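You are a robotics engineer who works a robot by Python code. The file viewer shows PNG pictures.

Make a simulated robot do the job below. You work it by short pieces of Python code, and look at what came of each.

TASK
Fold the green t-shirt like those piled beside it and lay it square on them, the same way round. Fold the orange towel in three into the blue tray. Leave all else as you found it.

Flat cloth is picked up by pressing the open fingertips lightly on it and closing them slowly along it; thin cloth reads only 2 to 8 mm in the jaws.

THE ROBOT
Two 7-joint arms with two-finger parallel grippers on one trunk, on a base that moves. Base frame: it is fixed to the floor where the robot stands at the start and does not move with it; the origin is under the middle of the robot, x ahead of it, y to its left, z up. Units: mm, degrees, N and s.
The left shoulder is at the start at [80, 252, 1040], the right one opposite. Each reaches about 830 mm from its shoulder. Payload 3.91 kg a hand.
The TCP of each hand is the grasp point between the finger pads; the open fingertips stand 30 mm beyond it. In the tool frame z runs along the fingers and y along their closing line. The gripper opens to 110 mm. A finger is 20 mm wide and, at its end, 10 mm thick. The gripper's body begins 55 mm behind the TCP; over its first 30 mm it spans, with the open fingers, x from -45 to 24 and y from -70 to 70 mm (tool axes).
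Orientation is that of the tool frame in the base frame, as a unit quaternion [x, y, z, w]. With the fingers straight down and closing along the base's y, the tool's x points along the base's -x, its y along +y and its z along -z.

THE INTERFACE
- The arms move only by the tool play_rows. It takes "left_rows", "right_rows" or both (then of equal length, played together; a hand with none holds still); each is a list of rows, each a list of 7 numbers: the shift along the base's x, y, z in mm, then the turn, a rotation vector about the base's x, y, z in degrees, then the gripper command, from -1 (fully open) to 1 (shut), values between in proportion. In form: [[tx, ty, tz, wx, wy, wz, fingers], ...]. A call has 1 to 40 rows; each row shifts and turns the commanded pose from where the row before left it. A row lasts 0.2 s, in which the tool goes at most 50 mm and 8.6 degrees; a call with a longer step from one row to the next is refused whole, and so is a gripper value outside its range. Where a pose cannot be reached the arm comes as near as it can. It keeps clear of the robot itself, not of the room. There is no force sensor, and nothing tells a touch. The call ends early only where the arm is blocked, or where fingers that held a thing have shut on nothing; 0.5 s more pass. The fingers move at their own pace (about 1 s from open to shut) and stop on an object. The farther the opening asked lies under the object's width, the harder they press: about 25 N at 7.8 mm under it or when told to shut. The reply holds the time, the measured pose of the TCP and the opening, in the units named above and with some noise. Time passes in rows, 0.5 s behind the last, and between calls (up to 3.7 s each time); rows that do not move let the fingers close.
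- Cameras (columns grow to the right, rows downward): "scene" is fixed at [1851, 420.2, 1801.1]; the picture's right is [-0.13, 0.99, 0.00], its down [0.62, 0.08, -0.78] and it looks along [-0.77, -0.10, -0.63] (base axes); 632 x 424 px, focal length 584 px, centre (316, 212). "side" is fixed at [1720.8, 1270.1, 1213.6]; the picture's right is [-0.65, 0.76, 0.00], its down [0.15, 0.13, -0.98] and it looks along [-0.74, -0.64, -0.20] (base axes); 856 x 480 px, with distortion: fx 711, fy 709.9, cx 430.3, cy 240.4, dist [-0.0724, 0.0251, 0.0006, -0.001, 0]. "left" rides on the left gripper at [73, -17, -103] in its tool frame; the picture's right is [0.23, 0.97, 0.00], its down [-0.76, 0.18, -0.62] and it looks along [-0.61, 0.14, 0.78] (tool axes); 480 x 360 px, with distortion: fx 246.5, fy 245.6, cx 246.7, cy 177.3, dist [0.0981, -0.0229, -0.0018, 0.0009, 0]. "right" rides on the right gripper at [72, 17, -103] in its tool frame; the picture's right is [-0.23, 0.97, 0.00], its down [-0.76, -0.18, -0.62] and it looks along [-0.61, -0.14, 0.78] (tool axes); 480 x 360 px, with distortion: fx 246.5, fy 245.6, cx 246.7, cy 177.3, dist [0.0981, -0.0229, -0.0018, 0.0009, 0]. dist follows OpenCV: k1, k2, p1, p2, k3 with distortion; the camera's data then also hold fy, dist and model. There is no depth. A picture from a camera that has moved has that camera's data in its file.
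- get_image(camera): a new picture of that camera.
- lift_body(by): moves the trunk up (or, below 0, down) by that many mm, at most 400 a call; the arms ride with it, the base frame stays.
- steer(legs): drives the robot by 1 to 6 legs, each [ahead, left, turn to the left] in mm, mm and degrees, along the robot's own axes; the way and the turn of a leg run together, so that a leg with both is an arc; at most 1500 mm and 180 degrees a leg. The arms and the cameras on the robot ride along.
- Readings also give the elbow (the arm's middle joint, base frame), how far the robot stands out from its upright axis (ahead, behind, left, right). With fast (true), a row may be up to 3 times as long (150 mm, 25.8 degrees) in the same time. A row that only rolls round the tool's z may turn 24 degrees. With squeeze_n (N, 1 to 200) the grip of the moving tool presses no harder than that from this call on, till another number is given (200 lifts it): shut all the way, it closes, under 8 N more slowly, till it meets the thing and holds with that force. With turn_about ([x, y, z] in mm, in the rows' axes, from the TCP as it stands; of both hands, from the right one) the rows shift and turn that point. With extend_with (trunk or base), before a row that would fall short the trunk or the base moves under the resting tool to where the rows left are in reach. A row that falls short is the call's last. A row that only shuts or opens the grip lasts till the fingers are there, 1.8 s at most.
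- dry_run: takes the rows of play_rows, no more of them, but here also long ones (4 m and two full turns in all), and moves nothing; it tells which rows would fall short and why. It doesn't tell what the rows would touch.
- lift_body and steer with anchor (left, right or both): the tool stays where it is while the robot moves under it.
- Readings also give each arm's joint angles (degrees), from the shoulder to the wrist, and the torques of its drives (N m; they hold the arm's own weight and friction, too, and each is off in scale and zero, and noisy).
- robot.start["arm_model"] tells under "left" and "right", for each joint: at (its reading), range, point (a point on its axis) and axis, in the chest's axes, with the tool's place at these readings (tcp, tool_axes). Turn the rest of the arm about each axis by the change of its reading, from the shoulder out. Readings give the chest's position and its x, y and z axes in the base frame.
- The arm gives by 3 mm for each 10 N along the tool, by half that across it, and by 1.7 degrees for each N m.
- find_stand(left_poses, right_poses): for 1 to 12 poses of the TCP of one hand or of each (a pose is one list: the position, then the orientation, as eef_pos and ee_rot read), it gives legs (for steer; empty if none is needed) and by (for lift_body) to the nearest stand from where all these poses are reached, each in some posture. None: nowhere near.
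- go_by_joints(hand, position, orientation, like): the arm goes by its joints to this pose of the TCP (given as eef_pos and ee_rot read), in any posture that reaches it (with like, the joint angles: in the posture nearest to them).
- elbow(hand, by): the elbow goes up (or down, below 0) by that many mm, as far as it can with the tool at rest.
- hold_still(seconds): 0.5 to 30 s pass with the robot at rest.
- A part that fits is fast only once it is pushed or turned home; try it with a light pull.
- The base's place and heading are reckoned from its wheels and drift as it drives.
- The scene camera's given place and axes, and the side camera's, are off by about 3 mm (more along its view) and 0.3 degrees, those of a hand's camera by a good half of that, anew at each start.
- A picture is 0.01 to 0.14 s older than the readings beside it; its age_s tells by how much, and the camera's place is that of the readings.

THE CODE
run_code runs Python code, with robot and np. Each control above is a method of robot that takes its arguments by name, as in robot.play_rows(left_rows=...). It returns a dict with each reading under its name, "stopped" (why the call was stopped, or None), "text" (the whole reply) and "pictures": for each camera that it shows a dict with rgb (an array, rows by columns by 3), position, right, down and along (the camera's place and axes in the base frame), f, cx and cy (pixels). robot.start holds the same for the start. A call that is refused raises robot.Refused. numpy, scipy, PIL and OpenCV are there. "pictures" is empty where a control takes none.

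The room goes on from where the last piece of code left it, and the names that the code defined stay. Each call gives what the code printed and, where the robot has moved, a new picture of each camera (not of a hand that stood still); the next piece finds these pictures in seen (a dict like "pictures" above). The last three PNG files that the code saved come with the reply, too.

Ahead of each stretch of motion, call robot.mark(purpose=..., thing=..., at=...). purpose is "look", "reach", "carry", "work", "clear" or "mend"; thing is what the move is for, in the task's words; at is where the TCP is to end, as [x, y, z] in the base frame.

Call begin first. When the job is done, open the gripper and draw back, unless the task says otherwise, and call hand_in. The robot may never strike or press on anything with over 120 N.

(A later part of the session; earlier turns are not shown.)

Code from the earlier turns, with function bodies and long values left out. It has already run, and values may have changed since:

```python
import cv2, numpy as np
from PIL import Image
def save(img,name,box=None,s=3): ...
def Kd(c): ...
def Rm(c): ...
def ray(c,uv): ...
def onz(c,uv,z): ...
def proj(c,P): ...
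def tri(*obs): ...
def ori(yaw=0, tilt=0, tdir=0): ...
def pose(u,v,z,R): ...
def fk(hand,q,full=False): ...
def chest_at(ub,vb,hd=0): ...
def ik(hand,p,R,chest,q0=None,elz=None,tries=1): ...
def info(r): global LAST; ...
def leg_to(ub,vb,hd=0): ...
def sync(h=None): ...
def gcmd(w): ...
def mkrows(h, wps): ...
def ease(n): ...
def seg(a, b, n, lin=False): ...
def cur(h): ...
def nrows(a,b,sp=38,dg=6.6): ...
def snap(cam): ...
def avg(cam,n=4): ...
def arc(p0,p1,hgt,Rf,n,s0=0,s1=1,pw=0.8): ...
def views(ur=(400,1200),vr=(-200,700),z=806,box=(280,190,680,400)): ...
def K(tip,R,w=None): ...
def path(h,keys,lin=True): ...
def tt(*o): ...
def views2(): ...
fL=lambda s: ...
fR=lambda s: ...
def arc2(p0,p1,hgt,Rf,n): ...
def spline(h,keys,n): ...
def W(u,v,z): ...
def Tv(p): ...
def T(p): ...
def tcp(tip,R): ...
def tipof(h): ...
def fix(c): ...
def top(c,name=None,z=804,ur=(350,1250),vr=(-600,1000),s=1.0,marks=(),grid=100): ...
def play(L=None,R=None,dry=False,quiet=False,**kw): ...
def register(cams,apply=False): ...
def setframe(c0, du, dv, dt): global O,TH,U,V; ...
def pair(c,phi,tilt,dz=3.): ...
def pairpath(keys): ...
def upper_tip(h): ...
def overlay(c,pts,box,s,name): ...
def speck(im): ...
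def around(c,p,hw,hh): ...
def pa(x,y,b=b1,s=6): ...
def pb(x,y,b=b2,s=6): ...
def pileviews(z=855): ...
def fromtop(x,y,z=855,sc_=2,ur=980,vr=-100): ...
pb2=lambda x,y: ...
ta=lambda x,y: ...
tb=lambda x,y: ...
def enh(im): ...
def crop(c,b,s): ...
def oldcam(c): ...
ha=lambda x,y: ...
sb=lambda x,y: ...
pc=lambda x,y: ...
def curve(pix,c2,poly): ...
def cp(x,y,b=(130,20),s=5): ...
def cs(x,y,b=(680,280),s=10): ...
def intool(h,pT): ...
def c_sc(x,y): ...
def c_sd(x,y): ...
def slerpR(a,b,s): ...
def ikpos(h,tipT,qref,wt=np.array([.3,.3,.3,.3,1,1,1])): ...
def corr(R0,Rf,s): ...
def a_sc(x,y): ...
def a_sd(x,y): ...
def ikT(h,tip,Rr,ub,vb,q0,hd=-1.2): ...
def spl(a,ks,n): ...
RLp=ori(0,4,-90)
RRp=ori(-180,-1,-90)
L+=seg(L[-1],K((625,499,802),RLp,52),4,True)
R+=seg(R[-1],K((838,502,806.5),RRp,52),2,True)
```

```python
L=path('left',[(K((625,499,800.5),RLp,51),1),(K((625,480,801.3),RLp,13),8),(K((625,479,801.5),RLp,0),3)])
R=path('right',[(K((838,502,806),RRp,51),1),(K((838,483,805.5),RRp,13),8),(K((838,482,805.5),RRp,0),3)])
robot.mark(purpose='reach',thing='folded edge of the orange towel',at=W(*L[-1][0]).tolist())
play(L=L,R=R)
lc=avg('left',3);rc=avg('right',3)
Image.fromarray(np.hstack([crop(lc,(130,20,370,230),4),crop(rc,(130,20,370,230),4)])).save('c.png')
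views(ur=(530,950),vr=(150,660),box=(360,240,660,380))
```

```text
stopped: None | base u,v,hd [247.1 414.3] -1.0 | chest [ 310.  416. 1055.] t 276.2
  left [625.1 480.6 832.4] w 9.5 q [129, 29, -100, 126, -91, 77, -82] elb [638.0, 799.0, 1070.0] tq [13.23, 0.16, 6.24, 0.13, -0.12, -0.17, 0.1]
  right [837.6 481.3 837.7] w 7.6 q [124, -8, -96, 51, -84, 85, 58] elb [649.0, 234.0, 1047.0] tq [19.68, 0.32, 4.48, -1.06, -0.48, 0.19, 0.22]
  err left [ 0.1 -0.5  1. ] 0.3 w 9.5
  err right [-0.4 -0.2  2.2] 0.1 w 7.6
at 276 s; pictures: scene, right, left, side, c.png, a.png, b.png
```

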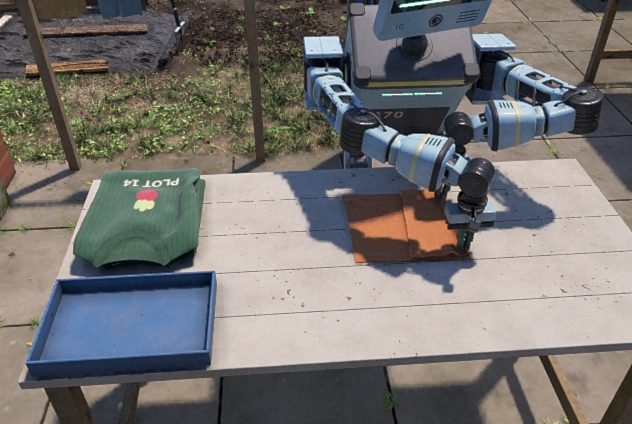

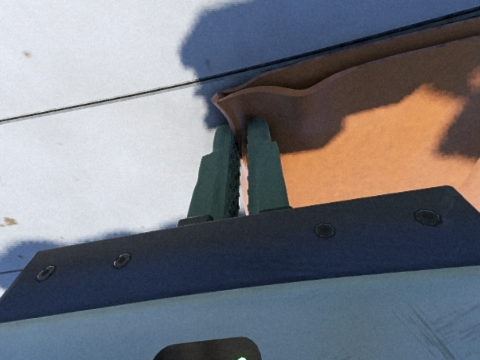

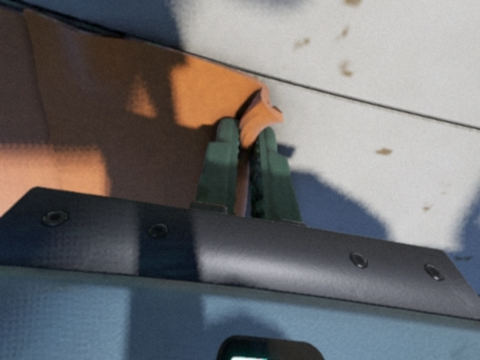

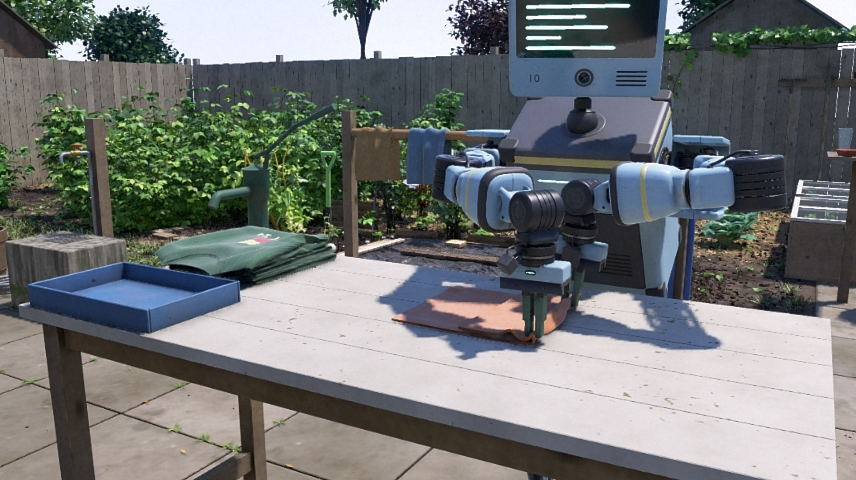

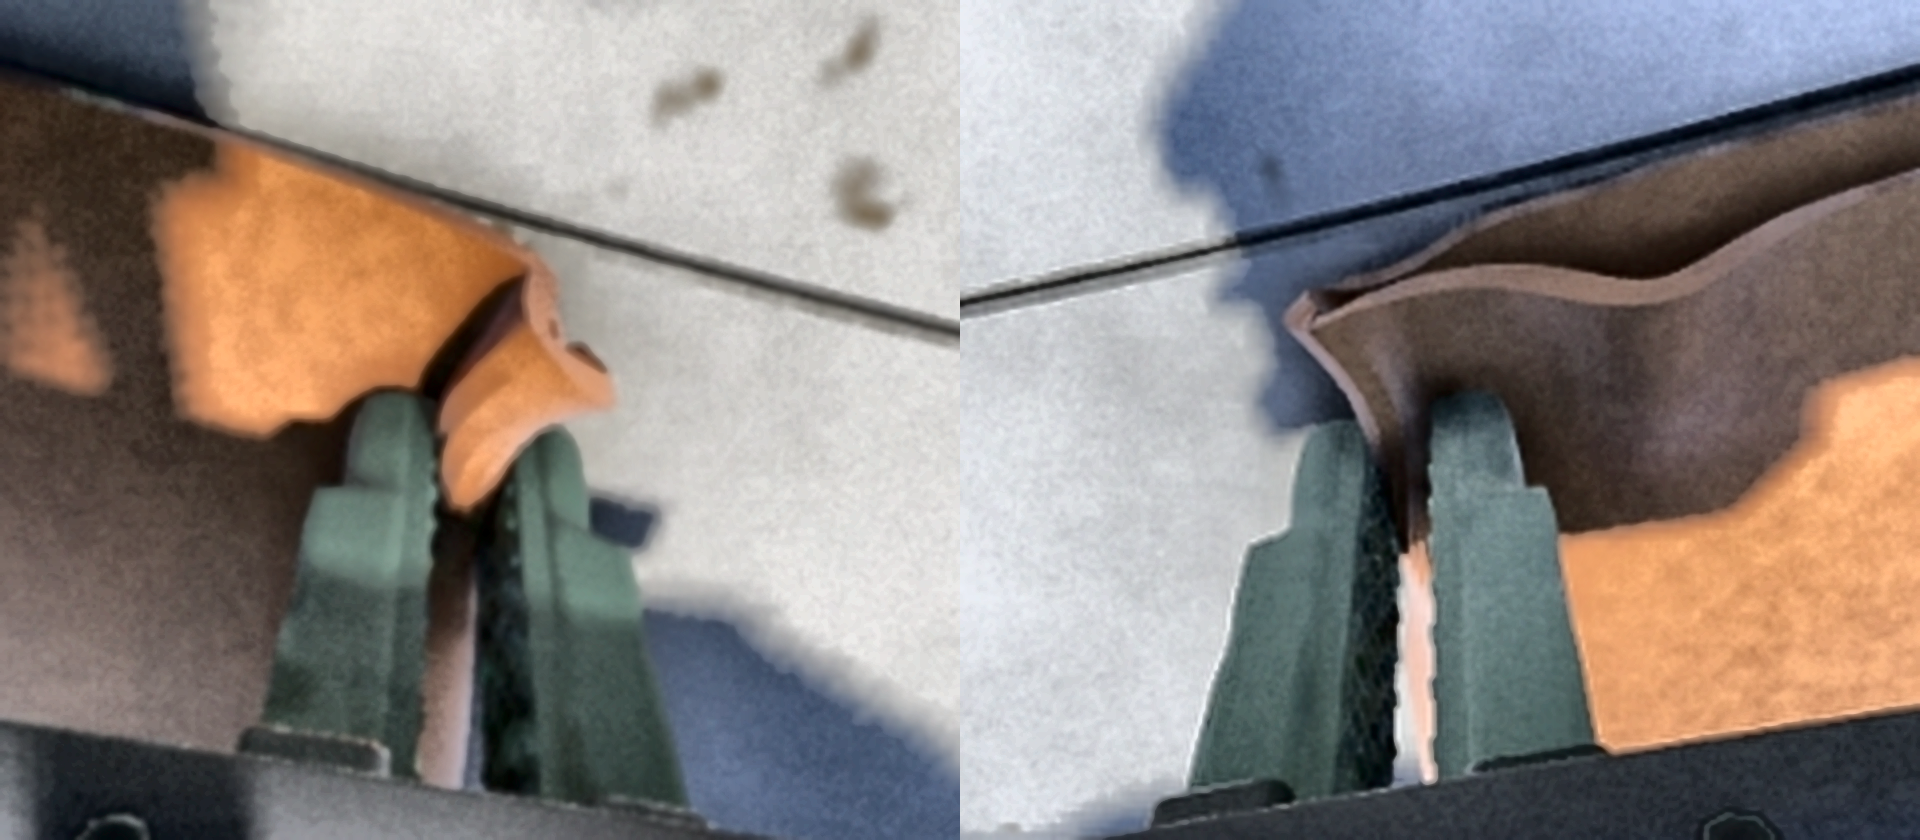

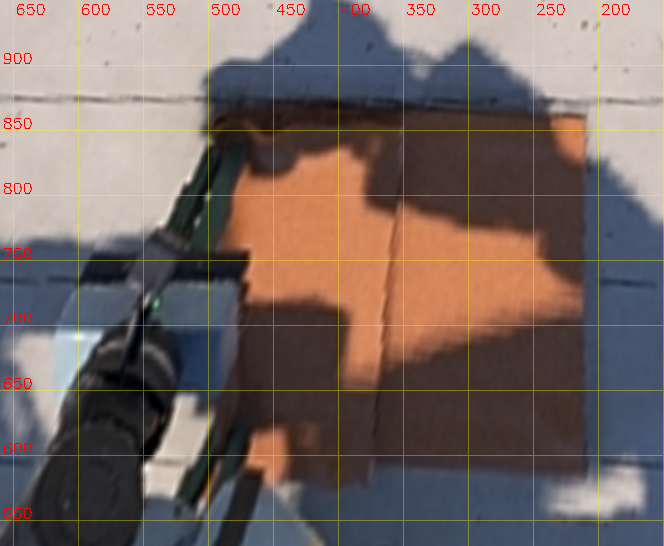

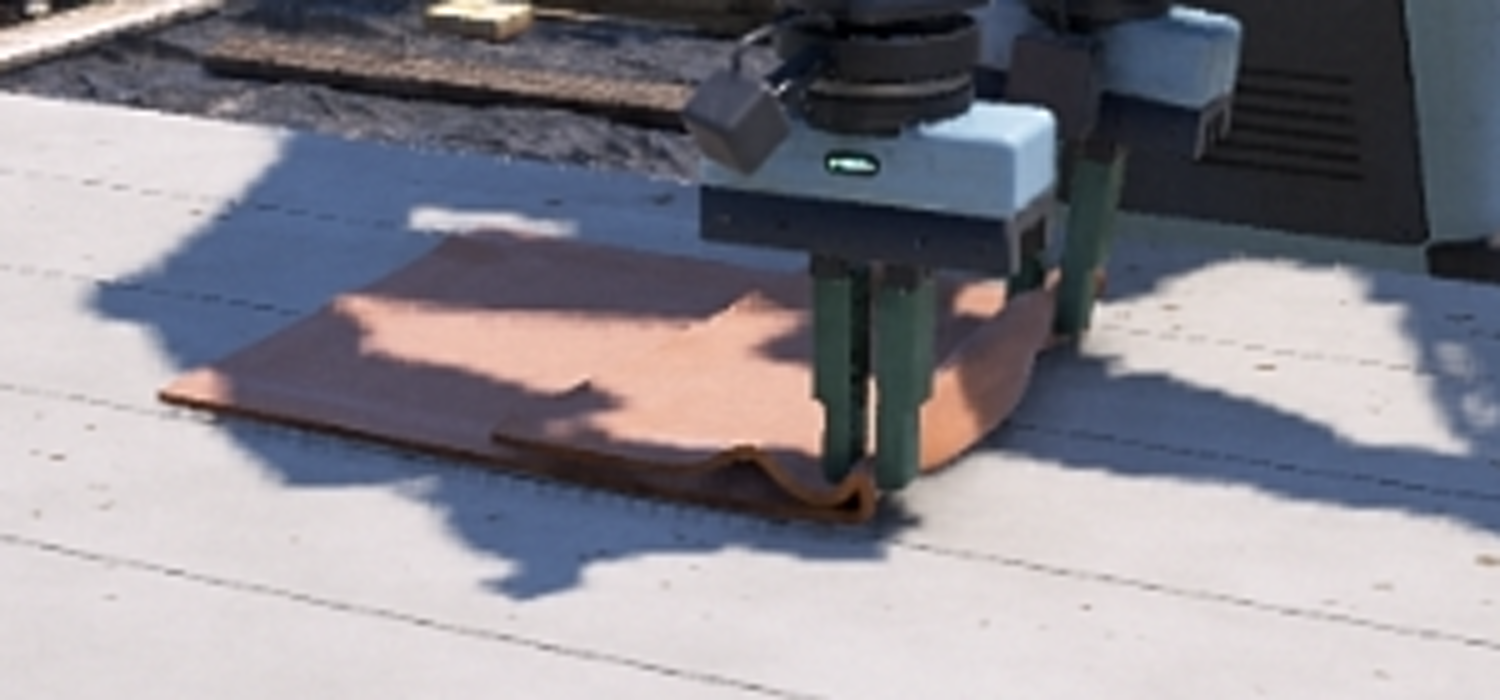

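```python
L=spline('left',[K((625,470,835),ori(0,3,-90),0),K((625,440,860),ori(0,0,-90),0)],7)
R=spline('right',[K((838,471,838),ori(-180,-1,-90),0),K((838,440,863),ori(-180,-2,-90),0)],7)
if play(L=L,R=R,dry=True):
    robot.mark(purpose='work',thing='orange towel, folded over the last third',at=W(625,305,890).tolist())
    play(L=L,R=R,quiet=True)
    r=robot.steer(legs=[leg_to(249,282,-1.0)]);info(r);sync()
    print(tipof('left'),tipof('right'))
    lc=avg('left',3);rc=avg('right',3)
    A=top(lc,None,z=809,ur=(540,700),vr=(180,440),s=4,grid=20);B=top(rc,None,z=809,ur=(760,920),vr=(180,440),s=4,grid=20)
    Image.fromarray(np.vstack([B,A])).save('c.png')
    views(ur=(530,950),vr=(100,560),box=(360,240,600,360))
```

```text
dry: every row is in reach {'left_rows': (13.3, 1.0, 7), 'right_rows': (13.3, 0.3, 7)}
  err left [ 0.  -1.3 -0.2] 0.2 w 8.7
  err right [-0.6 -1.   0.2] 0.1 w 5.6
stopped: None | base u,v,hd [248.9 281.2] -0.8 | chest [ 313.  280. 1055.] t 279.9
  left [627.1 303.2 890.7] w 8.7 q [136, 19, -95, 120, -80, 84, -80] elb [652.0, 609.0, 1111.0] tq [14.47, 1.61, 7.08, -0.95, -0.01, 0.08, 0.12]
  right [839.4 302.1 893. ] w 5.6 q [130, 1, -94, 62, -81, 88, 59] elb [657.0, 47.0, 1081.0] tq [22.26, -0.46, 6.82, -1.17, -0.46, -0.25, 0.23]
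[627.13100185 303.40214779 860.70054046] [839.40834329 303.28174207 863.02221691]
at 281 s; pictures: scene, right, left, side, c.png, a.png, b.png
```

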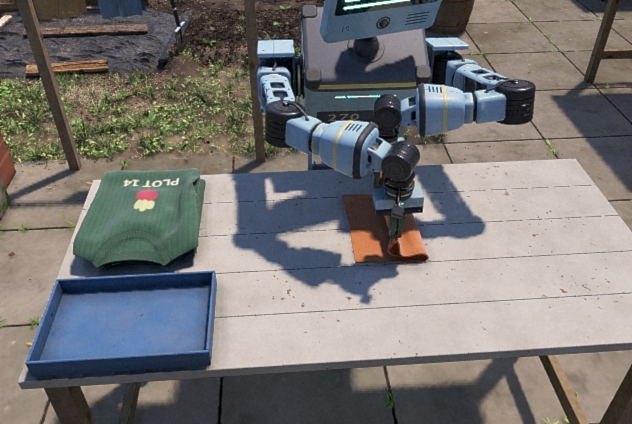

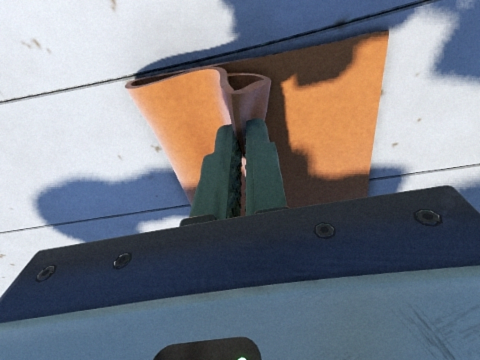

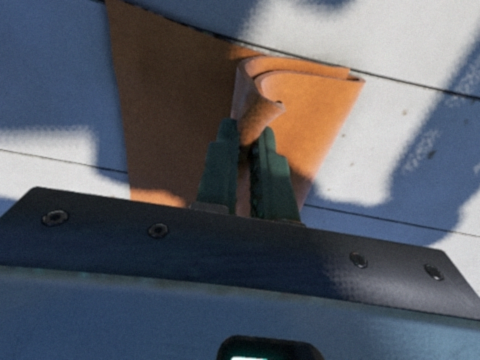

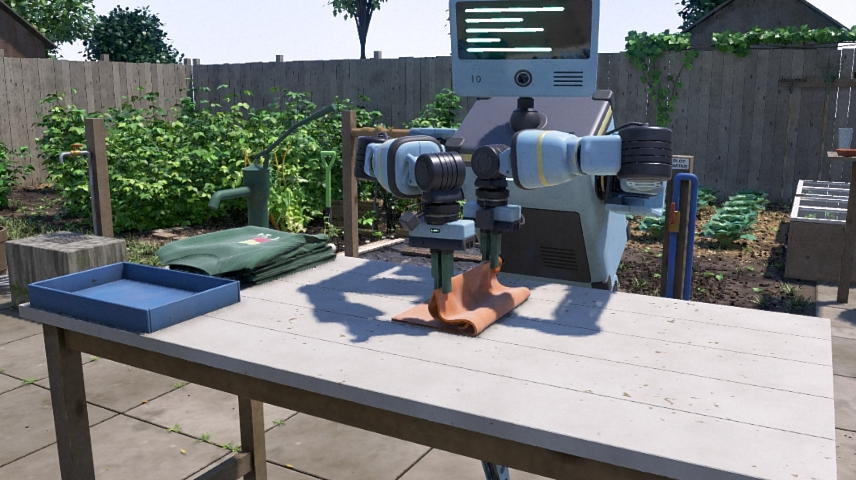

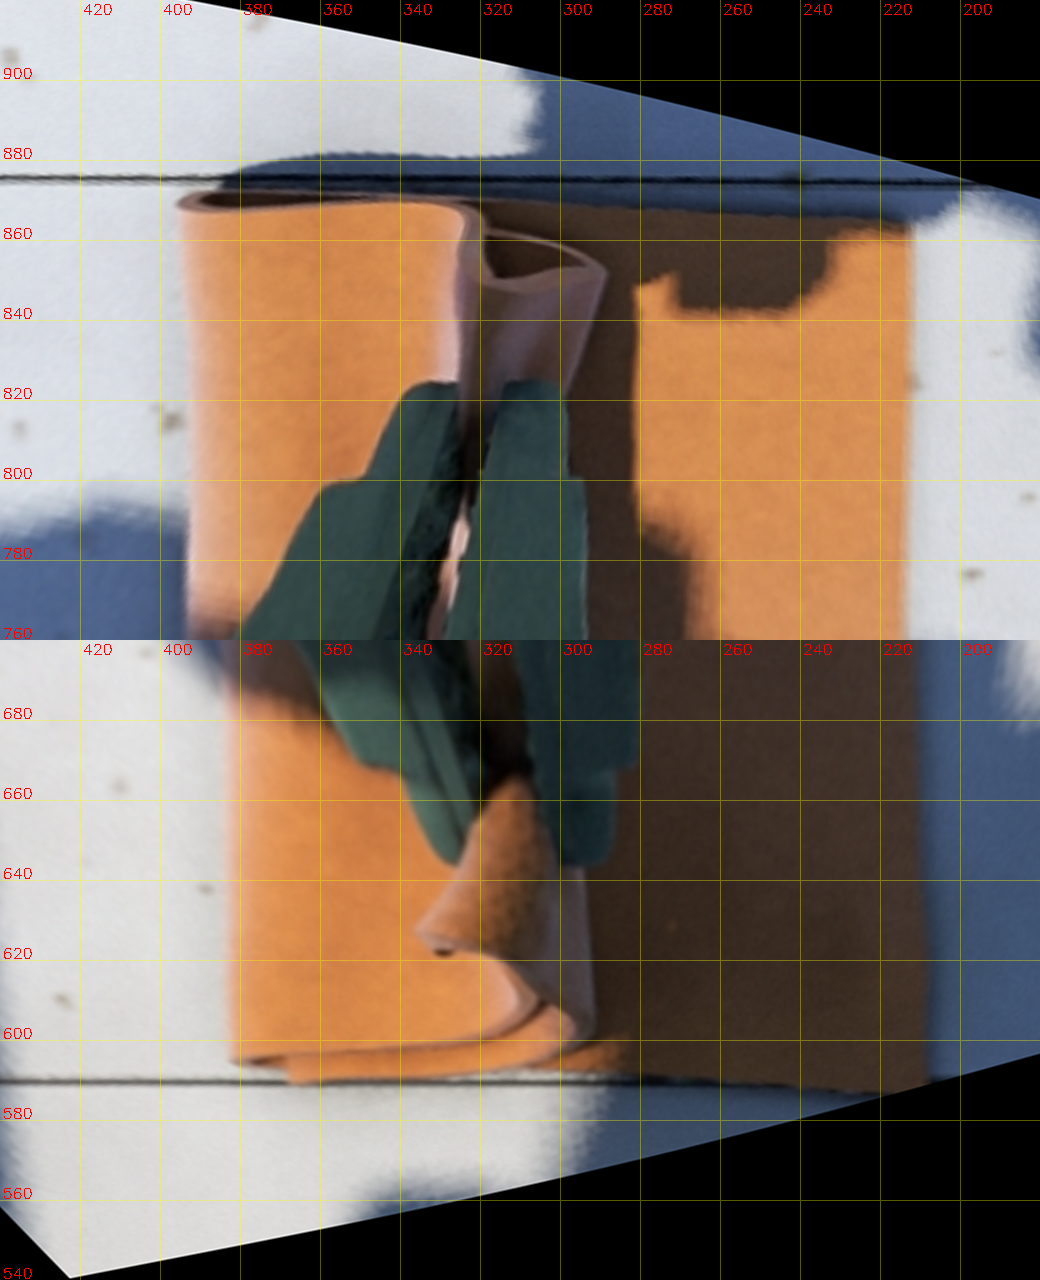

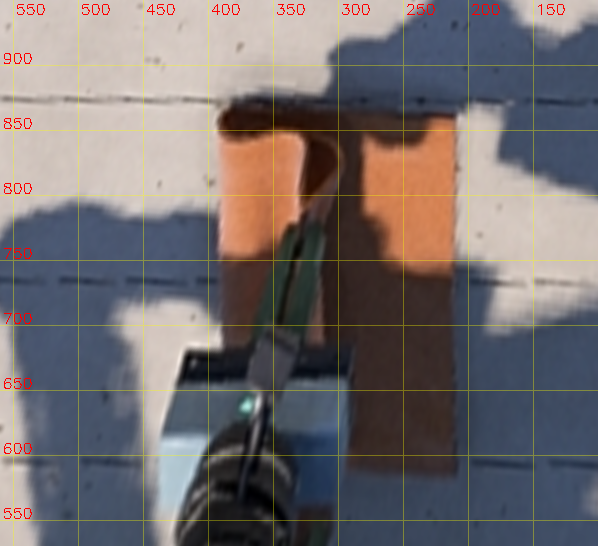

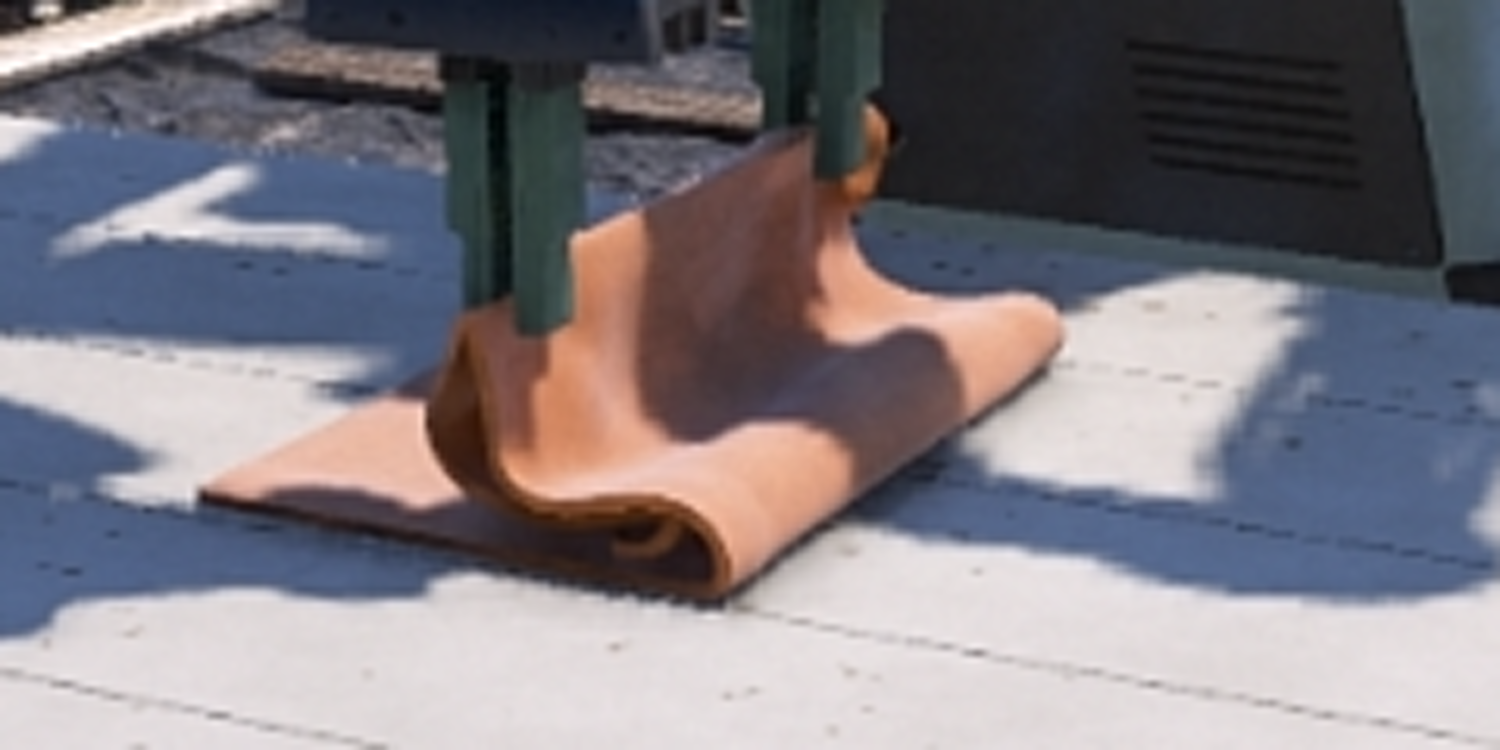

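```python
L=spline('left',[K((625,268,845),ori(0,-12,-90),0),K((622,238,818),ori(0,-22,-90),0)],9)
R=spline('right',[K((839,258,847),ori(-180,-18,-90),0),K((837,225,822),ori(-180,-36,-90),0)],9)
L+=seg(L[-1],K((622,238,820),ori(0,-22,-90),26),3,True);R+=seg(R[-1],K((837,223,825),ori(-180,-36,-90),20),3,True)
L+=seg(L[-1],K((622,218,826),ori(0,-18,-90),28),3,True);R+=seg(R[-1],K((837,206,829),ori(-180,-32,-90),26),3,True)
L+=seg(L[-1],K((626,220,858),ori(0,-11,-90),54),4,True);R+=seg(R[-1],K((830,218,860),ori(-180,-12,-90),54),4,True)
if play(L=L,R=R,dry=True):
    robot.mark(purpose='work',thing='orange towel, second fold laid down',at=W(*L[8][0]).tolist())
    play(L=L[:9],R=R[:9],quiet=True)
    lc=avg('left',2);rc=avg('right',2)
    A=top(lc,None,z=809,ur=(540,700),vr=(160,420),s=4,grid=20);B=top(rc,None,z=809,ur=(760,920),vr=(160,420),s=4,grid=20)
    Image.fromarray(np.vstack([B,A])).save('c.png')
    views(ur=(530,950),vr=(100,560),box=(360,240,600,360))
```

```text
dry: every row is in reach {'left_rows': (12.3, 3.1, 19), 'right_rows': (14.8, 5.0, 19)}
  err left [0.5 0.6 0.2] 0.4 w 9.0
  err right [-0.3  0.9  0.5] 0.4 w 5.3
at 283 s; pictures: scene, right, left, side, c.png, a.png, b.png
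```

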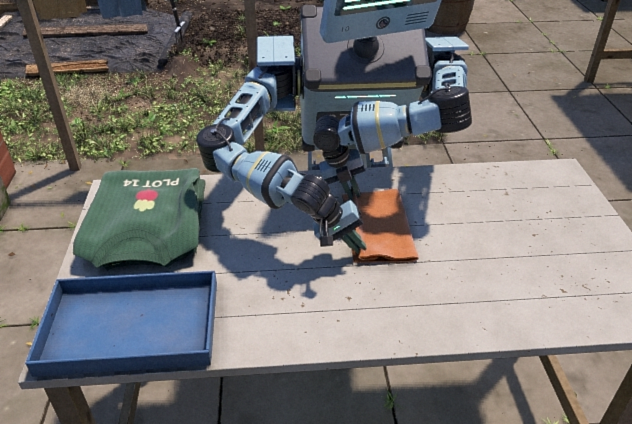

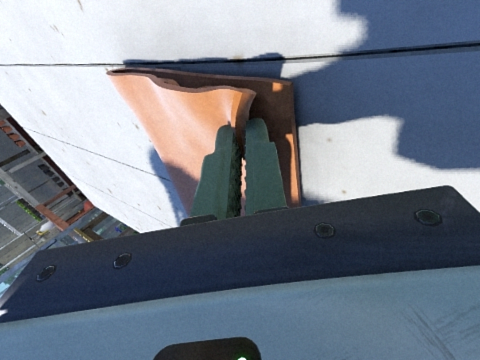

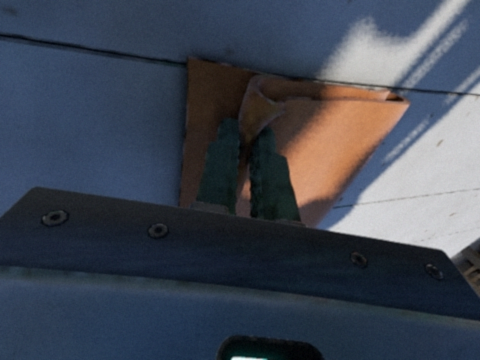

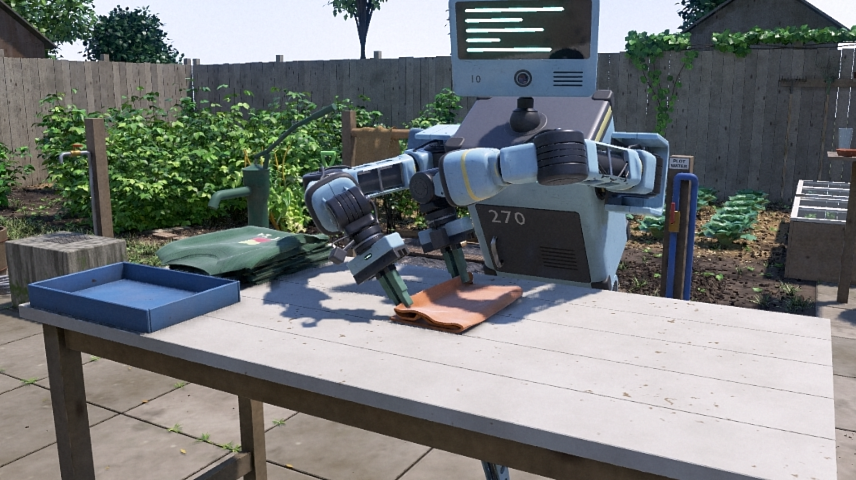

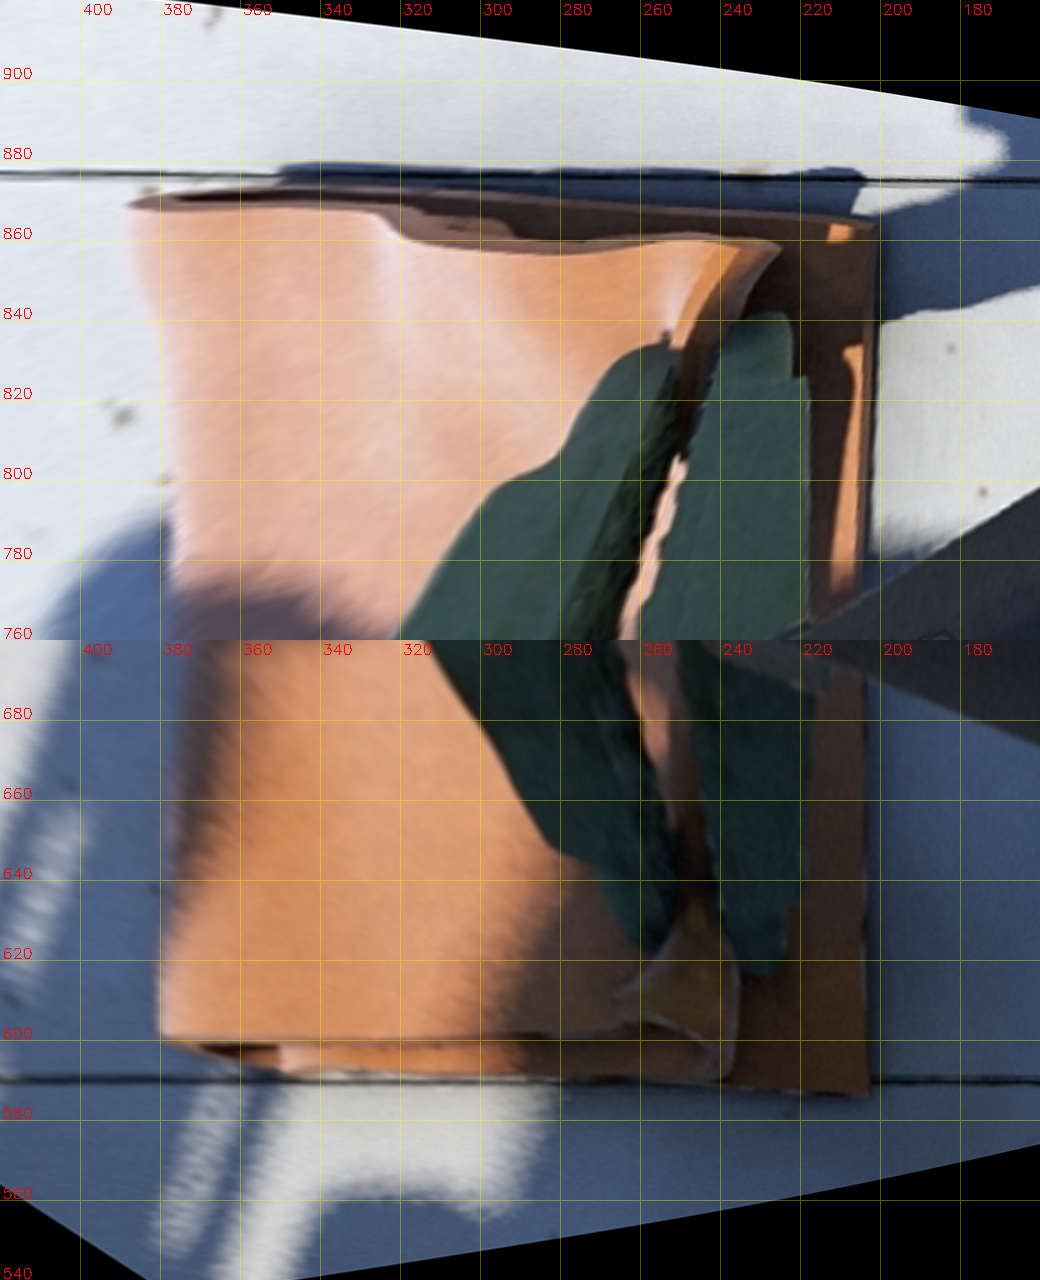

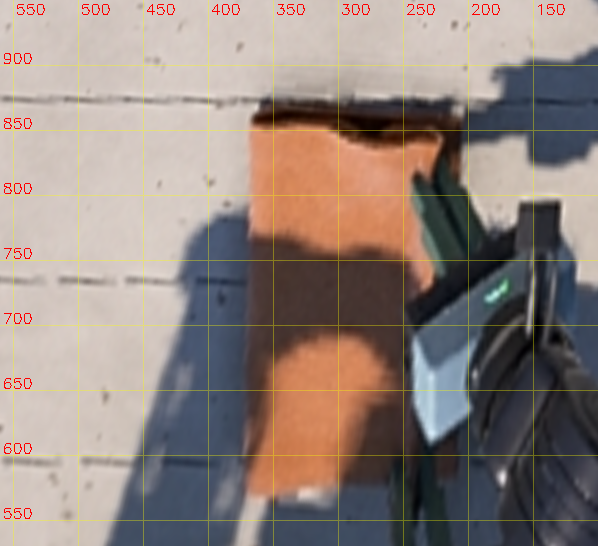

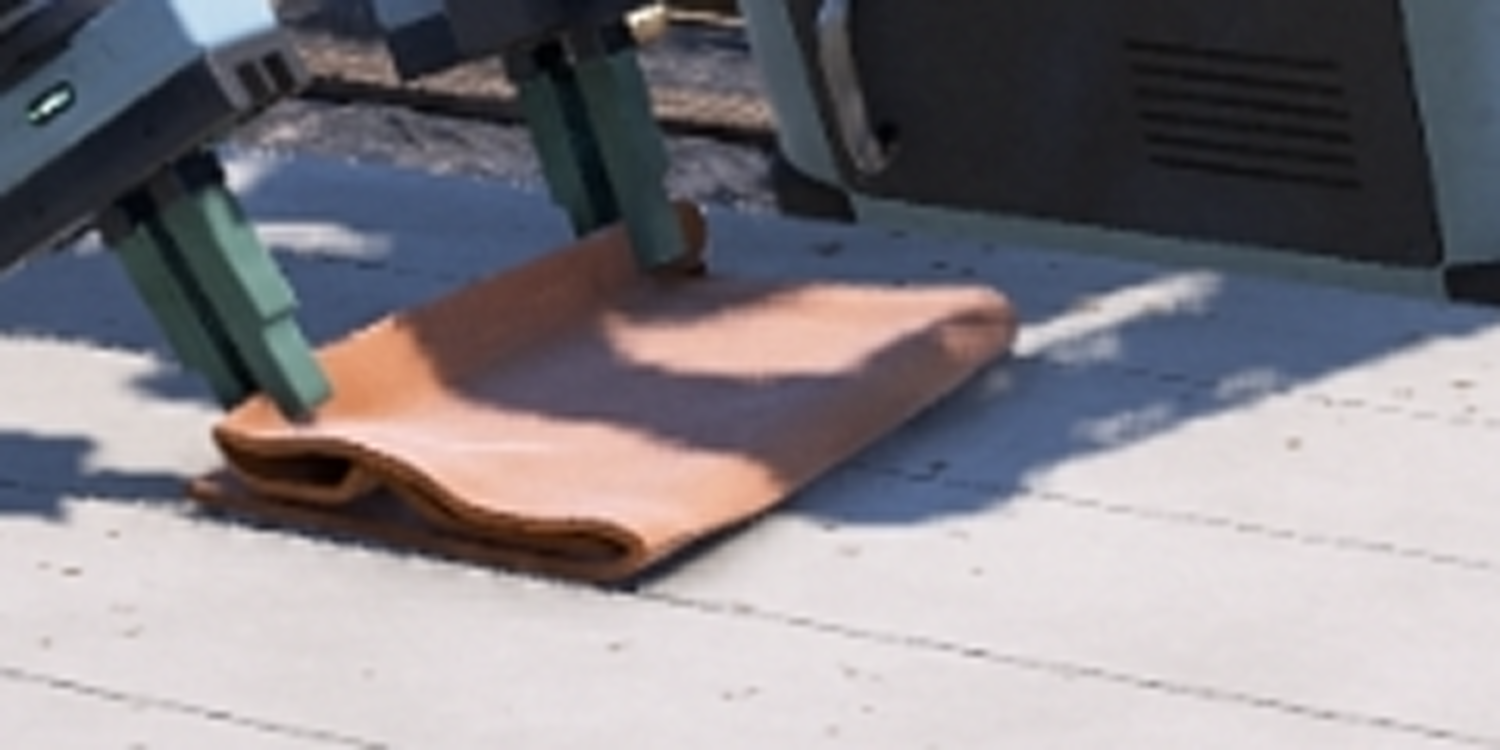

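```python
robot.mark(purpose='clear',thing='orange towel',at=W(*L[-1][0]).tolist())
play(L=L[9:],R=R[9:])
lc=avg('left',3);rc=avg('right',3)
A=top(lc,None,z=809,ur=(540,700),vr=(160,420),s=4,grid=20);B=top(rc,None,z=809,ur=(760,920),vr=(160,420),s=4,grid=20)
Image.fromarray(np.vstack([B,A])).save('c.png')
views(ur=(530,950),vr=(100,560),box=(360,240,600,360))
```

```text
stopped: None | base u,v,hd [248.9 280.8] -0.8 | chest [ 313.  281. 1054.] t 285.9
  left [626.7 214.4 887. ] w 54.3 q [137, -2, -97, 99, -76, 91, -79] elb [656.0, 483.0, 1117.0] tq [15.02, 2.4, 7.39, -1.62, -0.24, 0.36, 0.09]
  right [830.1 213.4 888.5] w 54.0 q [127, 22, -91, 81, -80, 81, 58] elb [643.0, -73.0, 1065.0] tq [20.82, -1.54, 7.05, -1.01, 0.03, -0.26, 0.2]
  err left [ 0.7  0.2 -0.4] 0.2 w 54.3
  err right [ 0.1  1.6 -0.8] 0.3 w 54.0
at 286 s; pictures: scene, right, left, side, c.png, a.png, b.png
```

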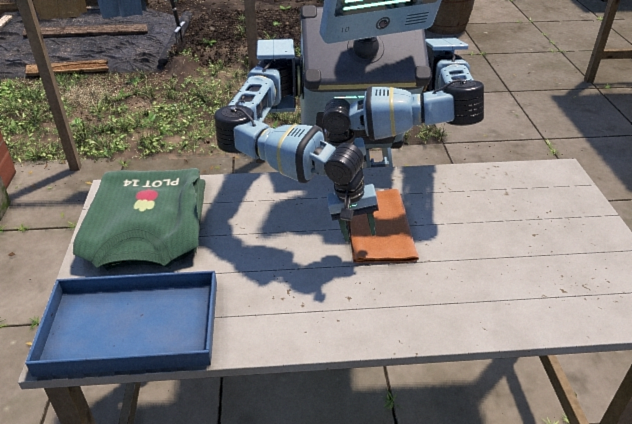

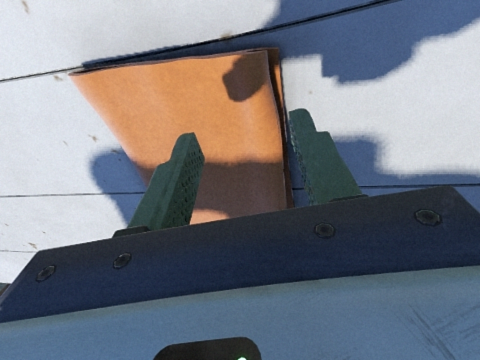

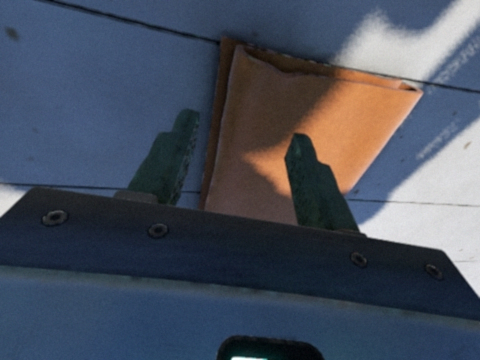

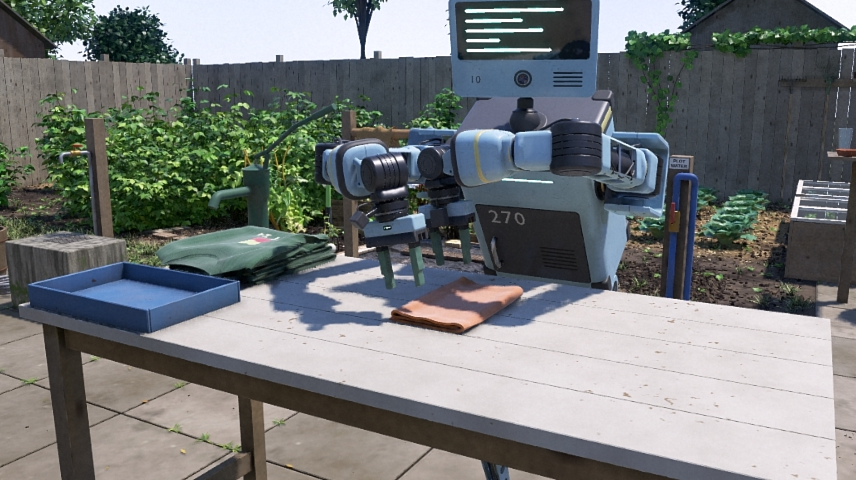

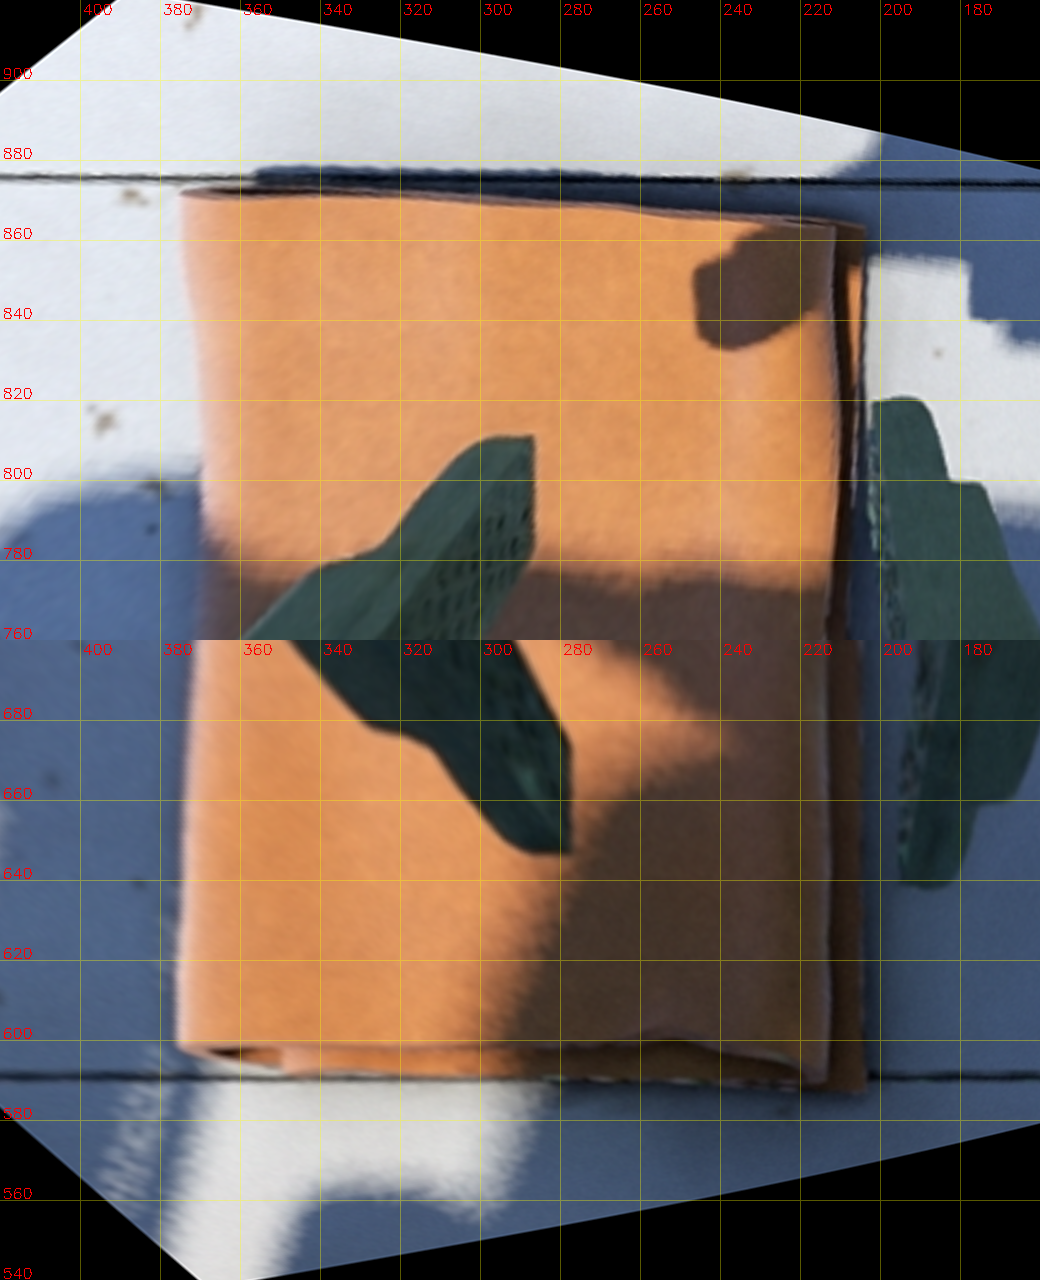

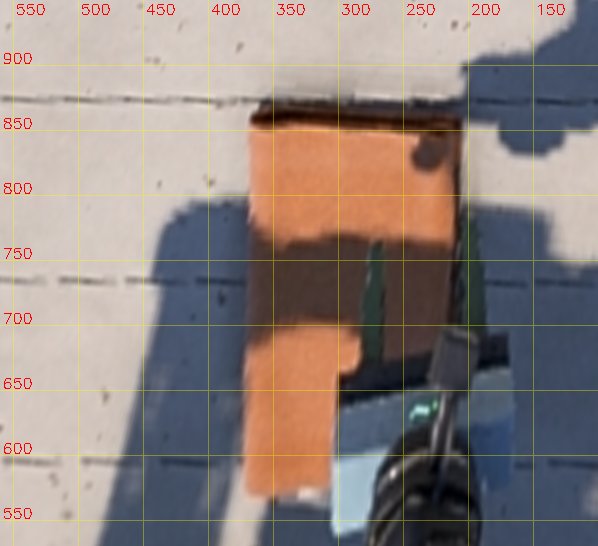

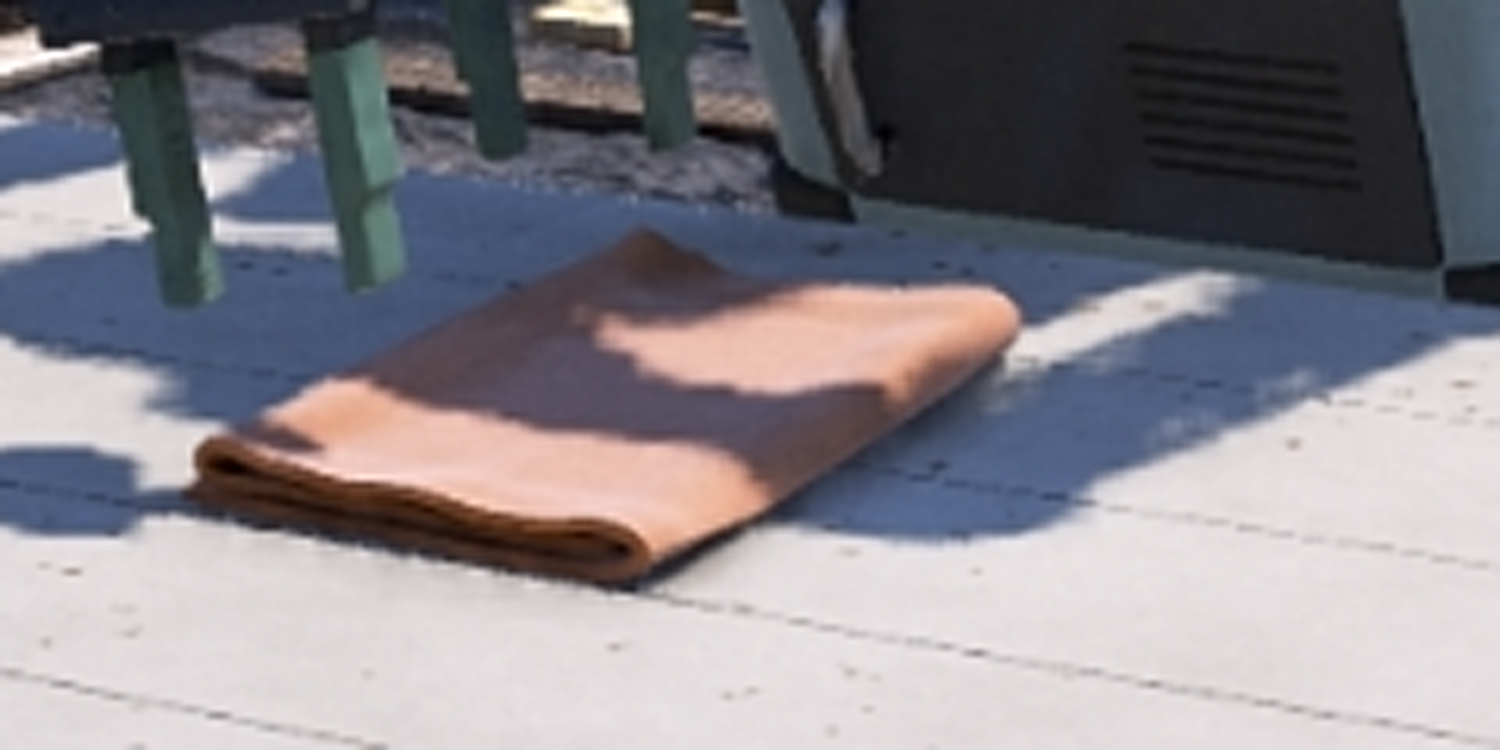

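```python
def pk(u,yaw,tab,w,vi=250,wc=None):
    th=min(np.degrees(np.arcsin(10.5/(w+10))),20.)
    c=np.array([u,vi-w/2*np.cos(np.radians(th)),tab+8.5-w/2*np.sin(np.radians(th))])
    return K(c,ori(yaw,-th,-90),w if wc is None else wc)
L=path('left',[(pk(629,0,797.3,54,249),6)],False);R=path('right',[(pk(830,-180,800.6,54,249),6)],False)
for w in np.linspace(54,16,9)[1:]:
    L.append(pk(629,0,797.3,w,249));R.append(pk(830,-180,800.6,w,249))
for wc in (8,0,0):
    L.append(pk(629,0,797.3,15,249,wc));R.append(pk(830,-180,800.6,15,249,wc))
if play(L=L,R=R,dry=True):
    robot.mark(purpose='reach',thing='folded orange towel',at=W(*L[-1][0]).tolist())
    play(L=L[:6],R=R[:6])
    lc=avg('left',2);rc=avg('right',2)
    Image.fromarray(np.hstack([crop(lc,(130,20,370,230),4),crop(rc,(130,20,370,230),4)])).save('c.png')
    save(avg('side',2)['rgb'],'b.png',(360,240,600,360),6)
```

```text
dry: every row is in reach {'left_rows': (11.5, 2.8, 17), 'right_rows': (11.3, 2.8, 17)}
stopped: None | base u,v,hd [248.9 280.8] -0.8 | chest [ 313.  281. 1054.] t 287.5
  left [628.9 217.9 831.5] w 54.6 q [132, -2, -102, 101, -82, 86, -78] elb [662.0, 486.0, 1085.0] tq [14.43, 1.43, 6.41, -0.65, -0.3, 0.06, 0.17]
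  right [830.4 219.4 835.2] w 54.0 q [123, 20, -94, 80, -84, 78, 58] elb [648.0, -60.0, 1041.0] tq [19.51, -0.54, 6.91, 0.02, -0.05, -0.08, 0.13]
  err left [-0.1  0.4  0.5] 0.3 w 54.6
  err right [0.4 1.9 0.9] 0.2 w 54.0
at 287 s; pictures: scene, right, left, side, c.png, b.png
```

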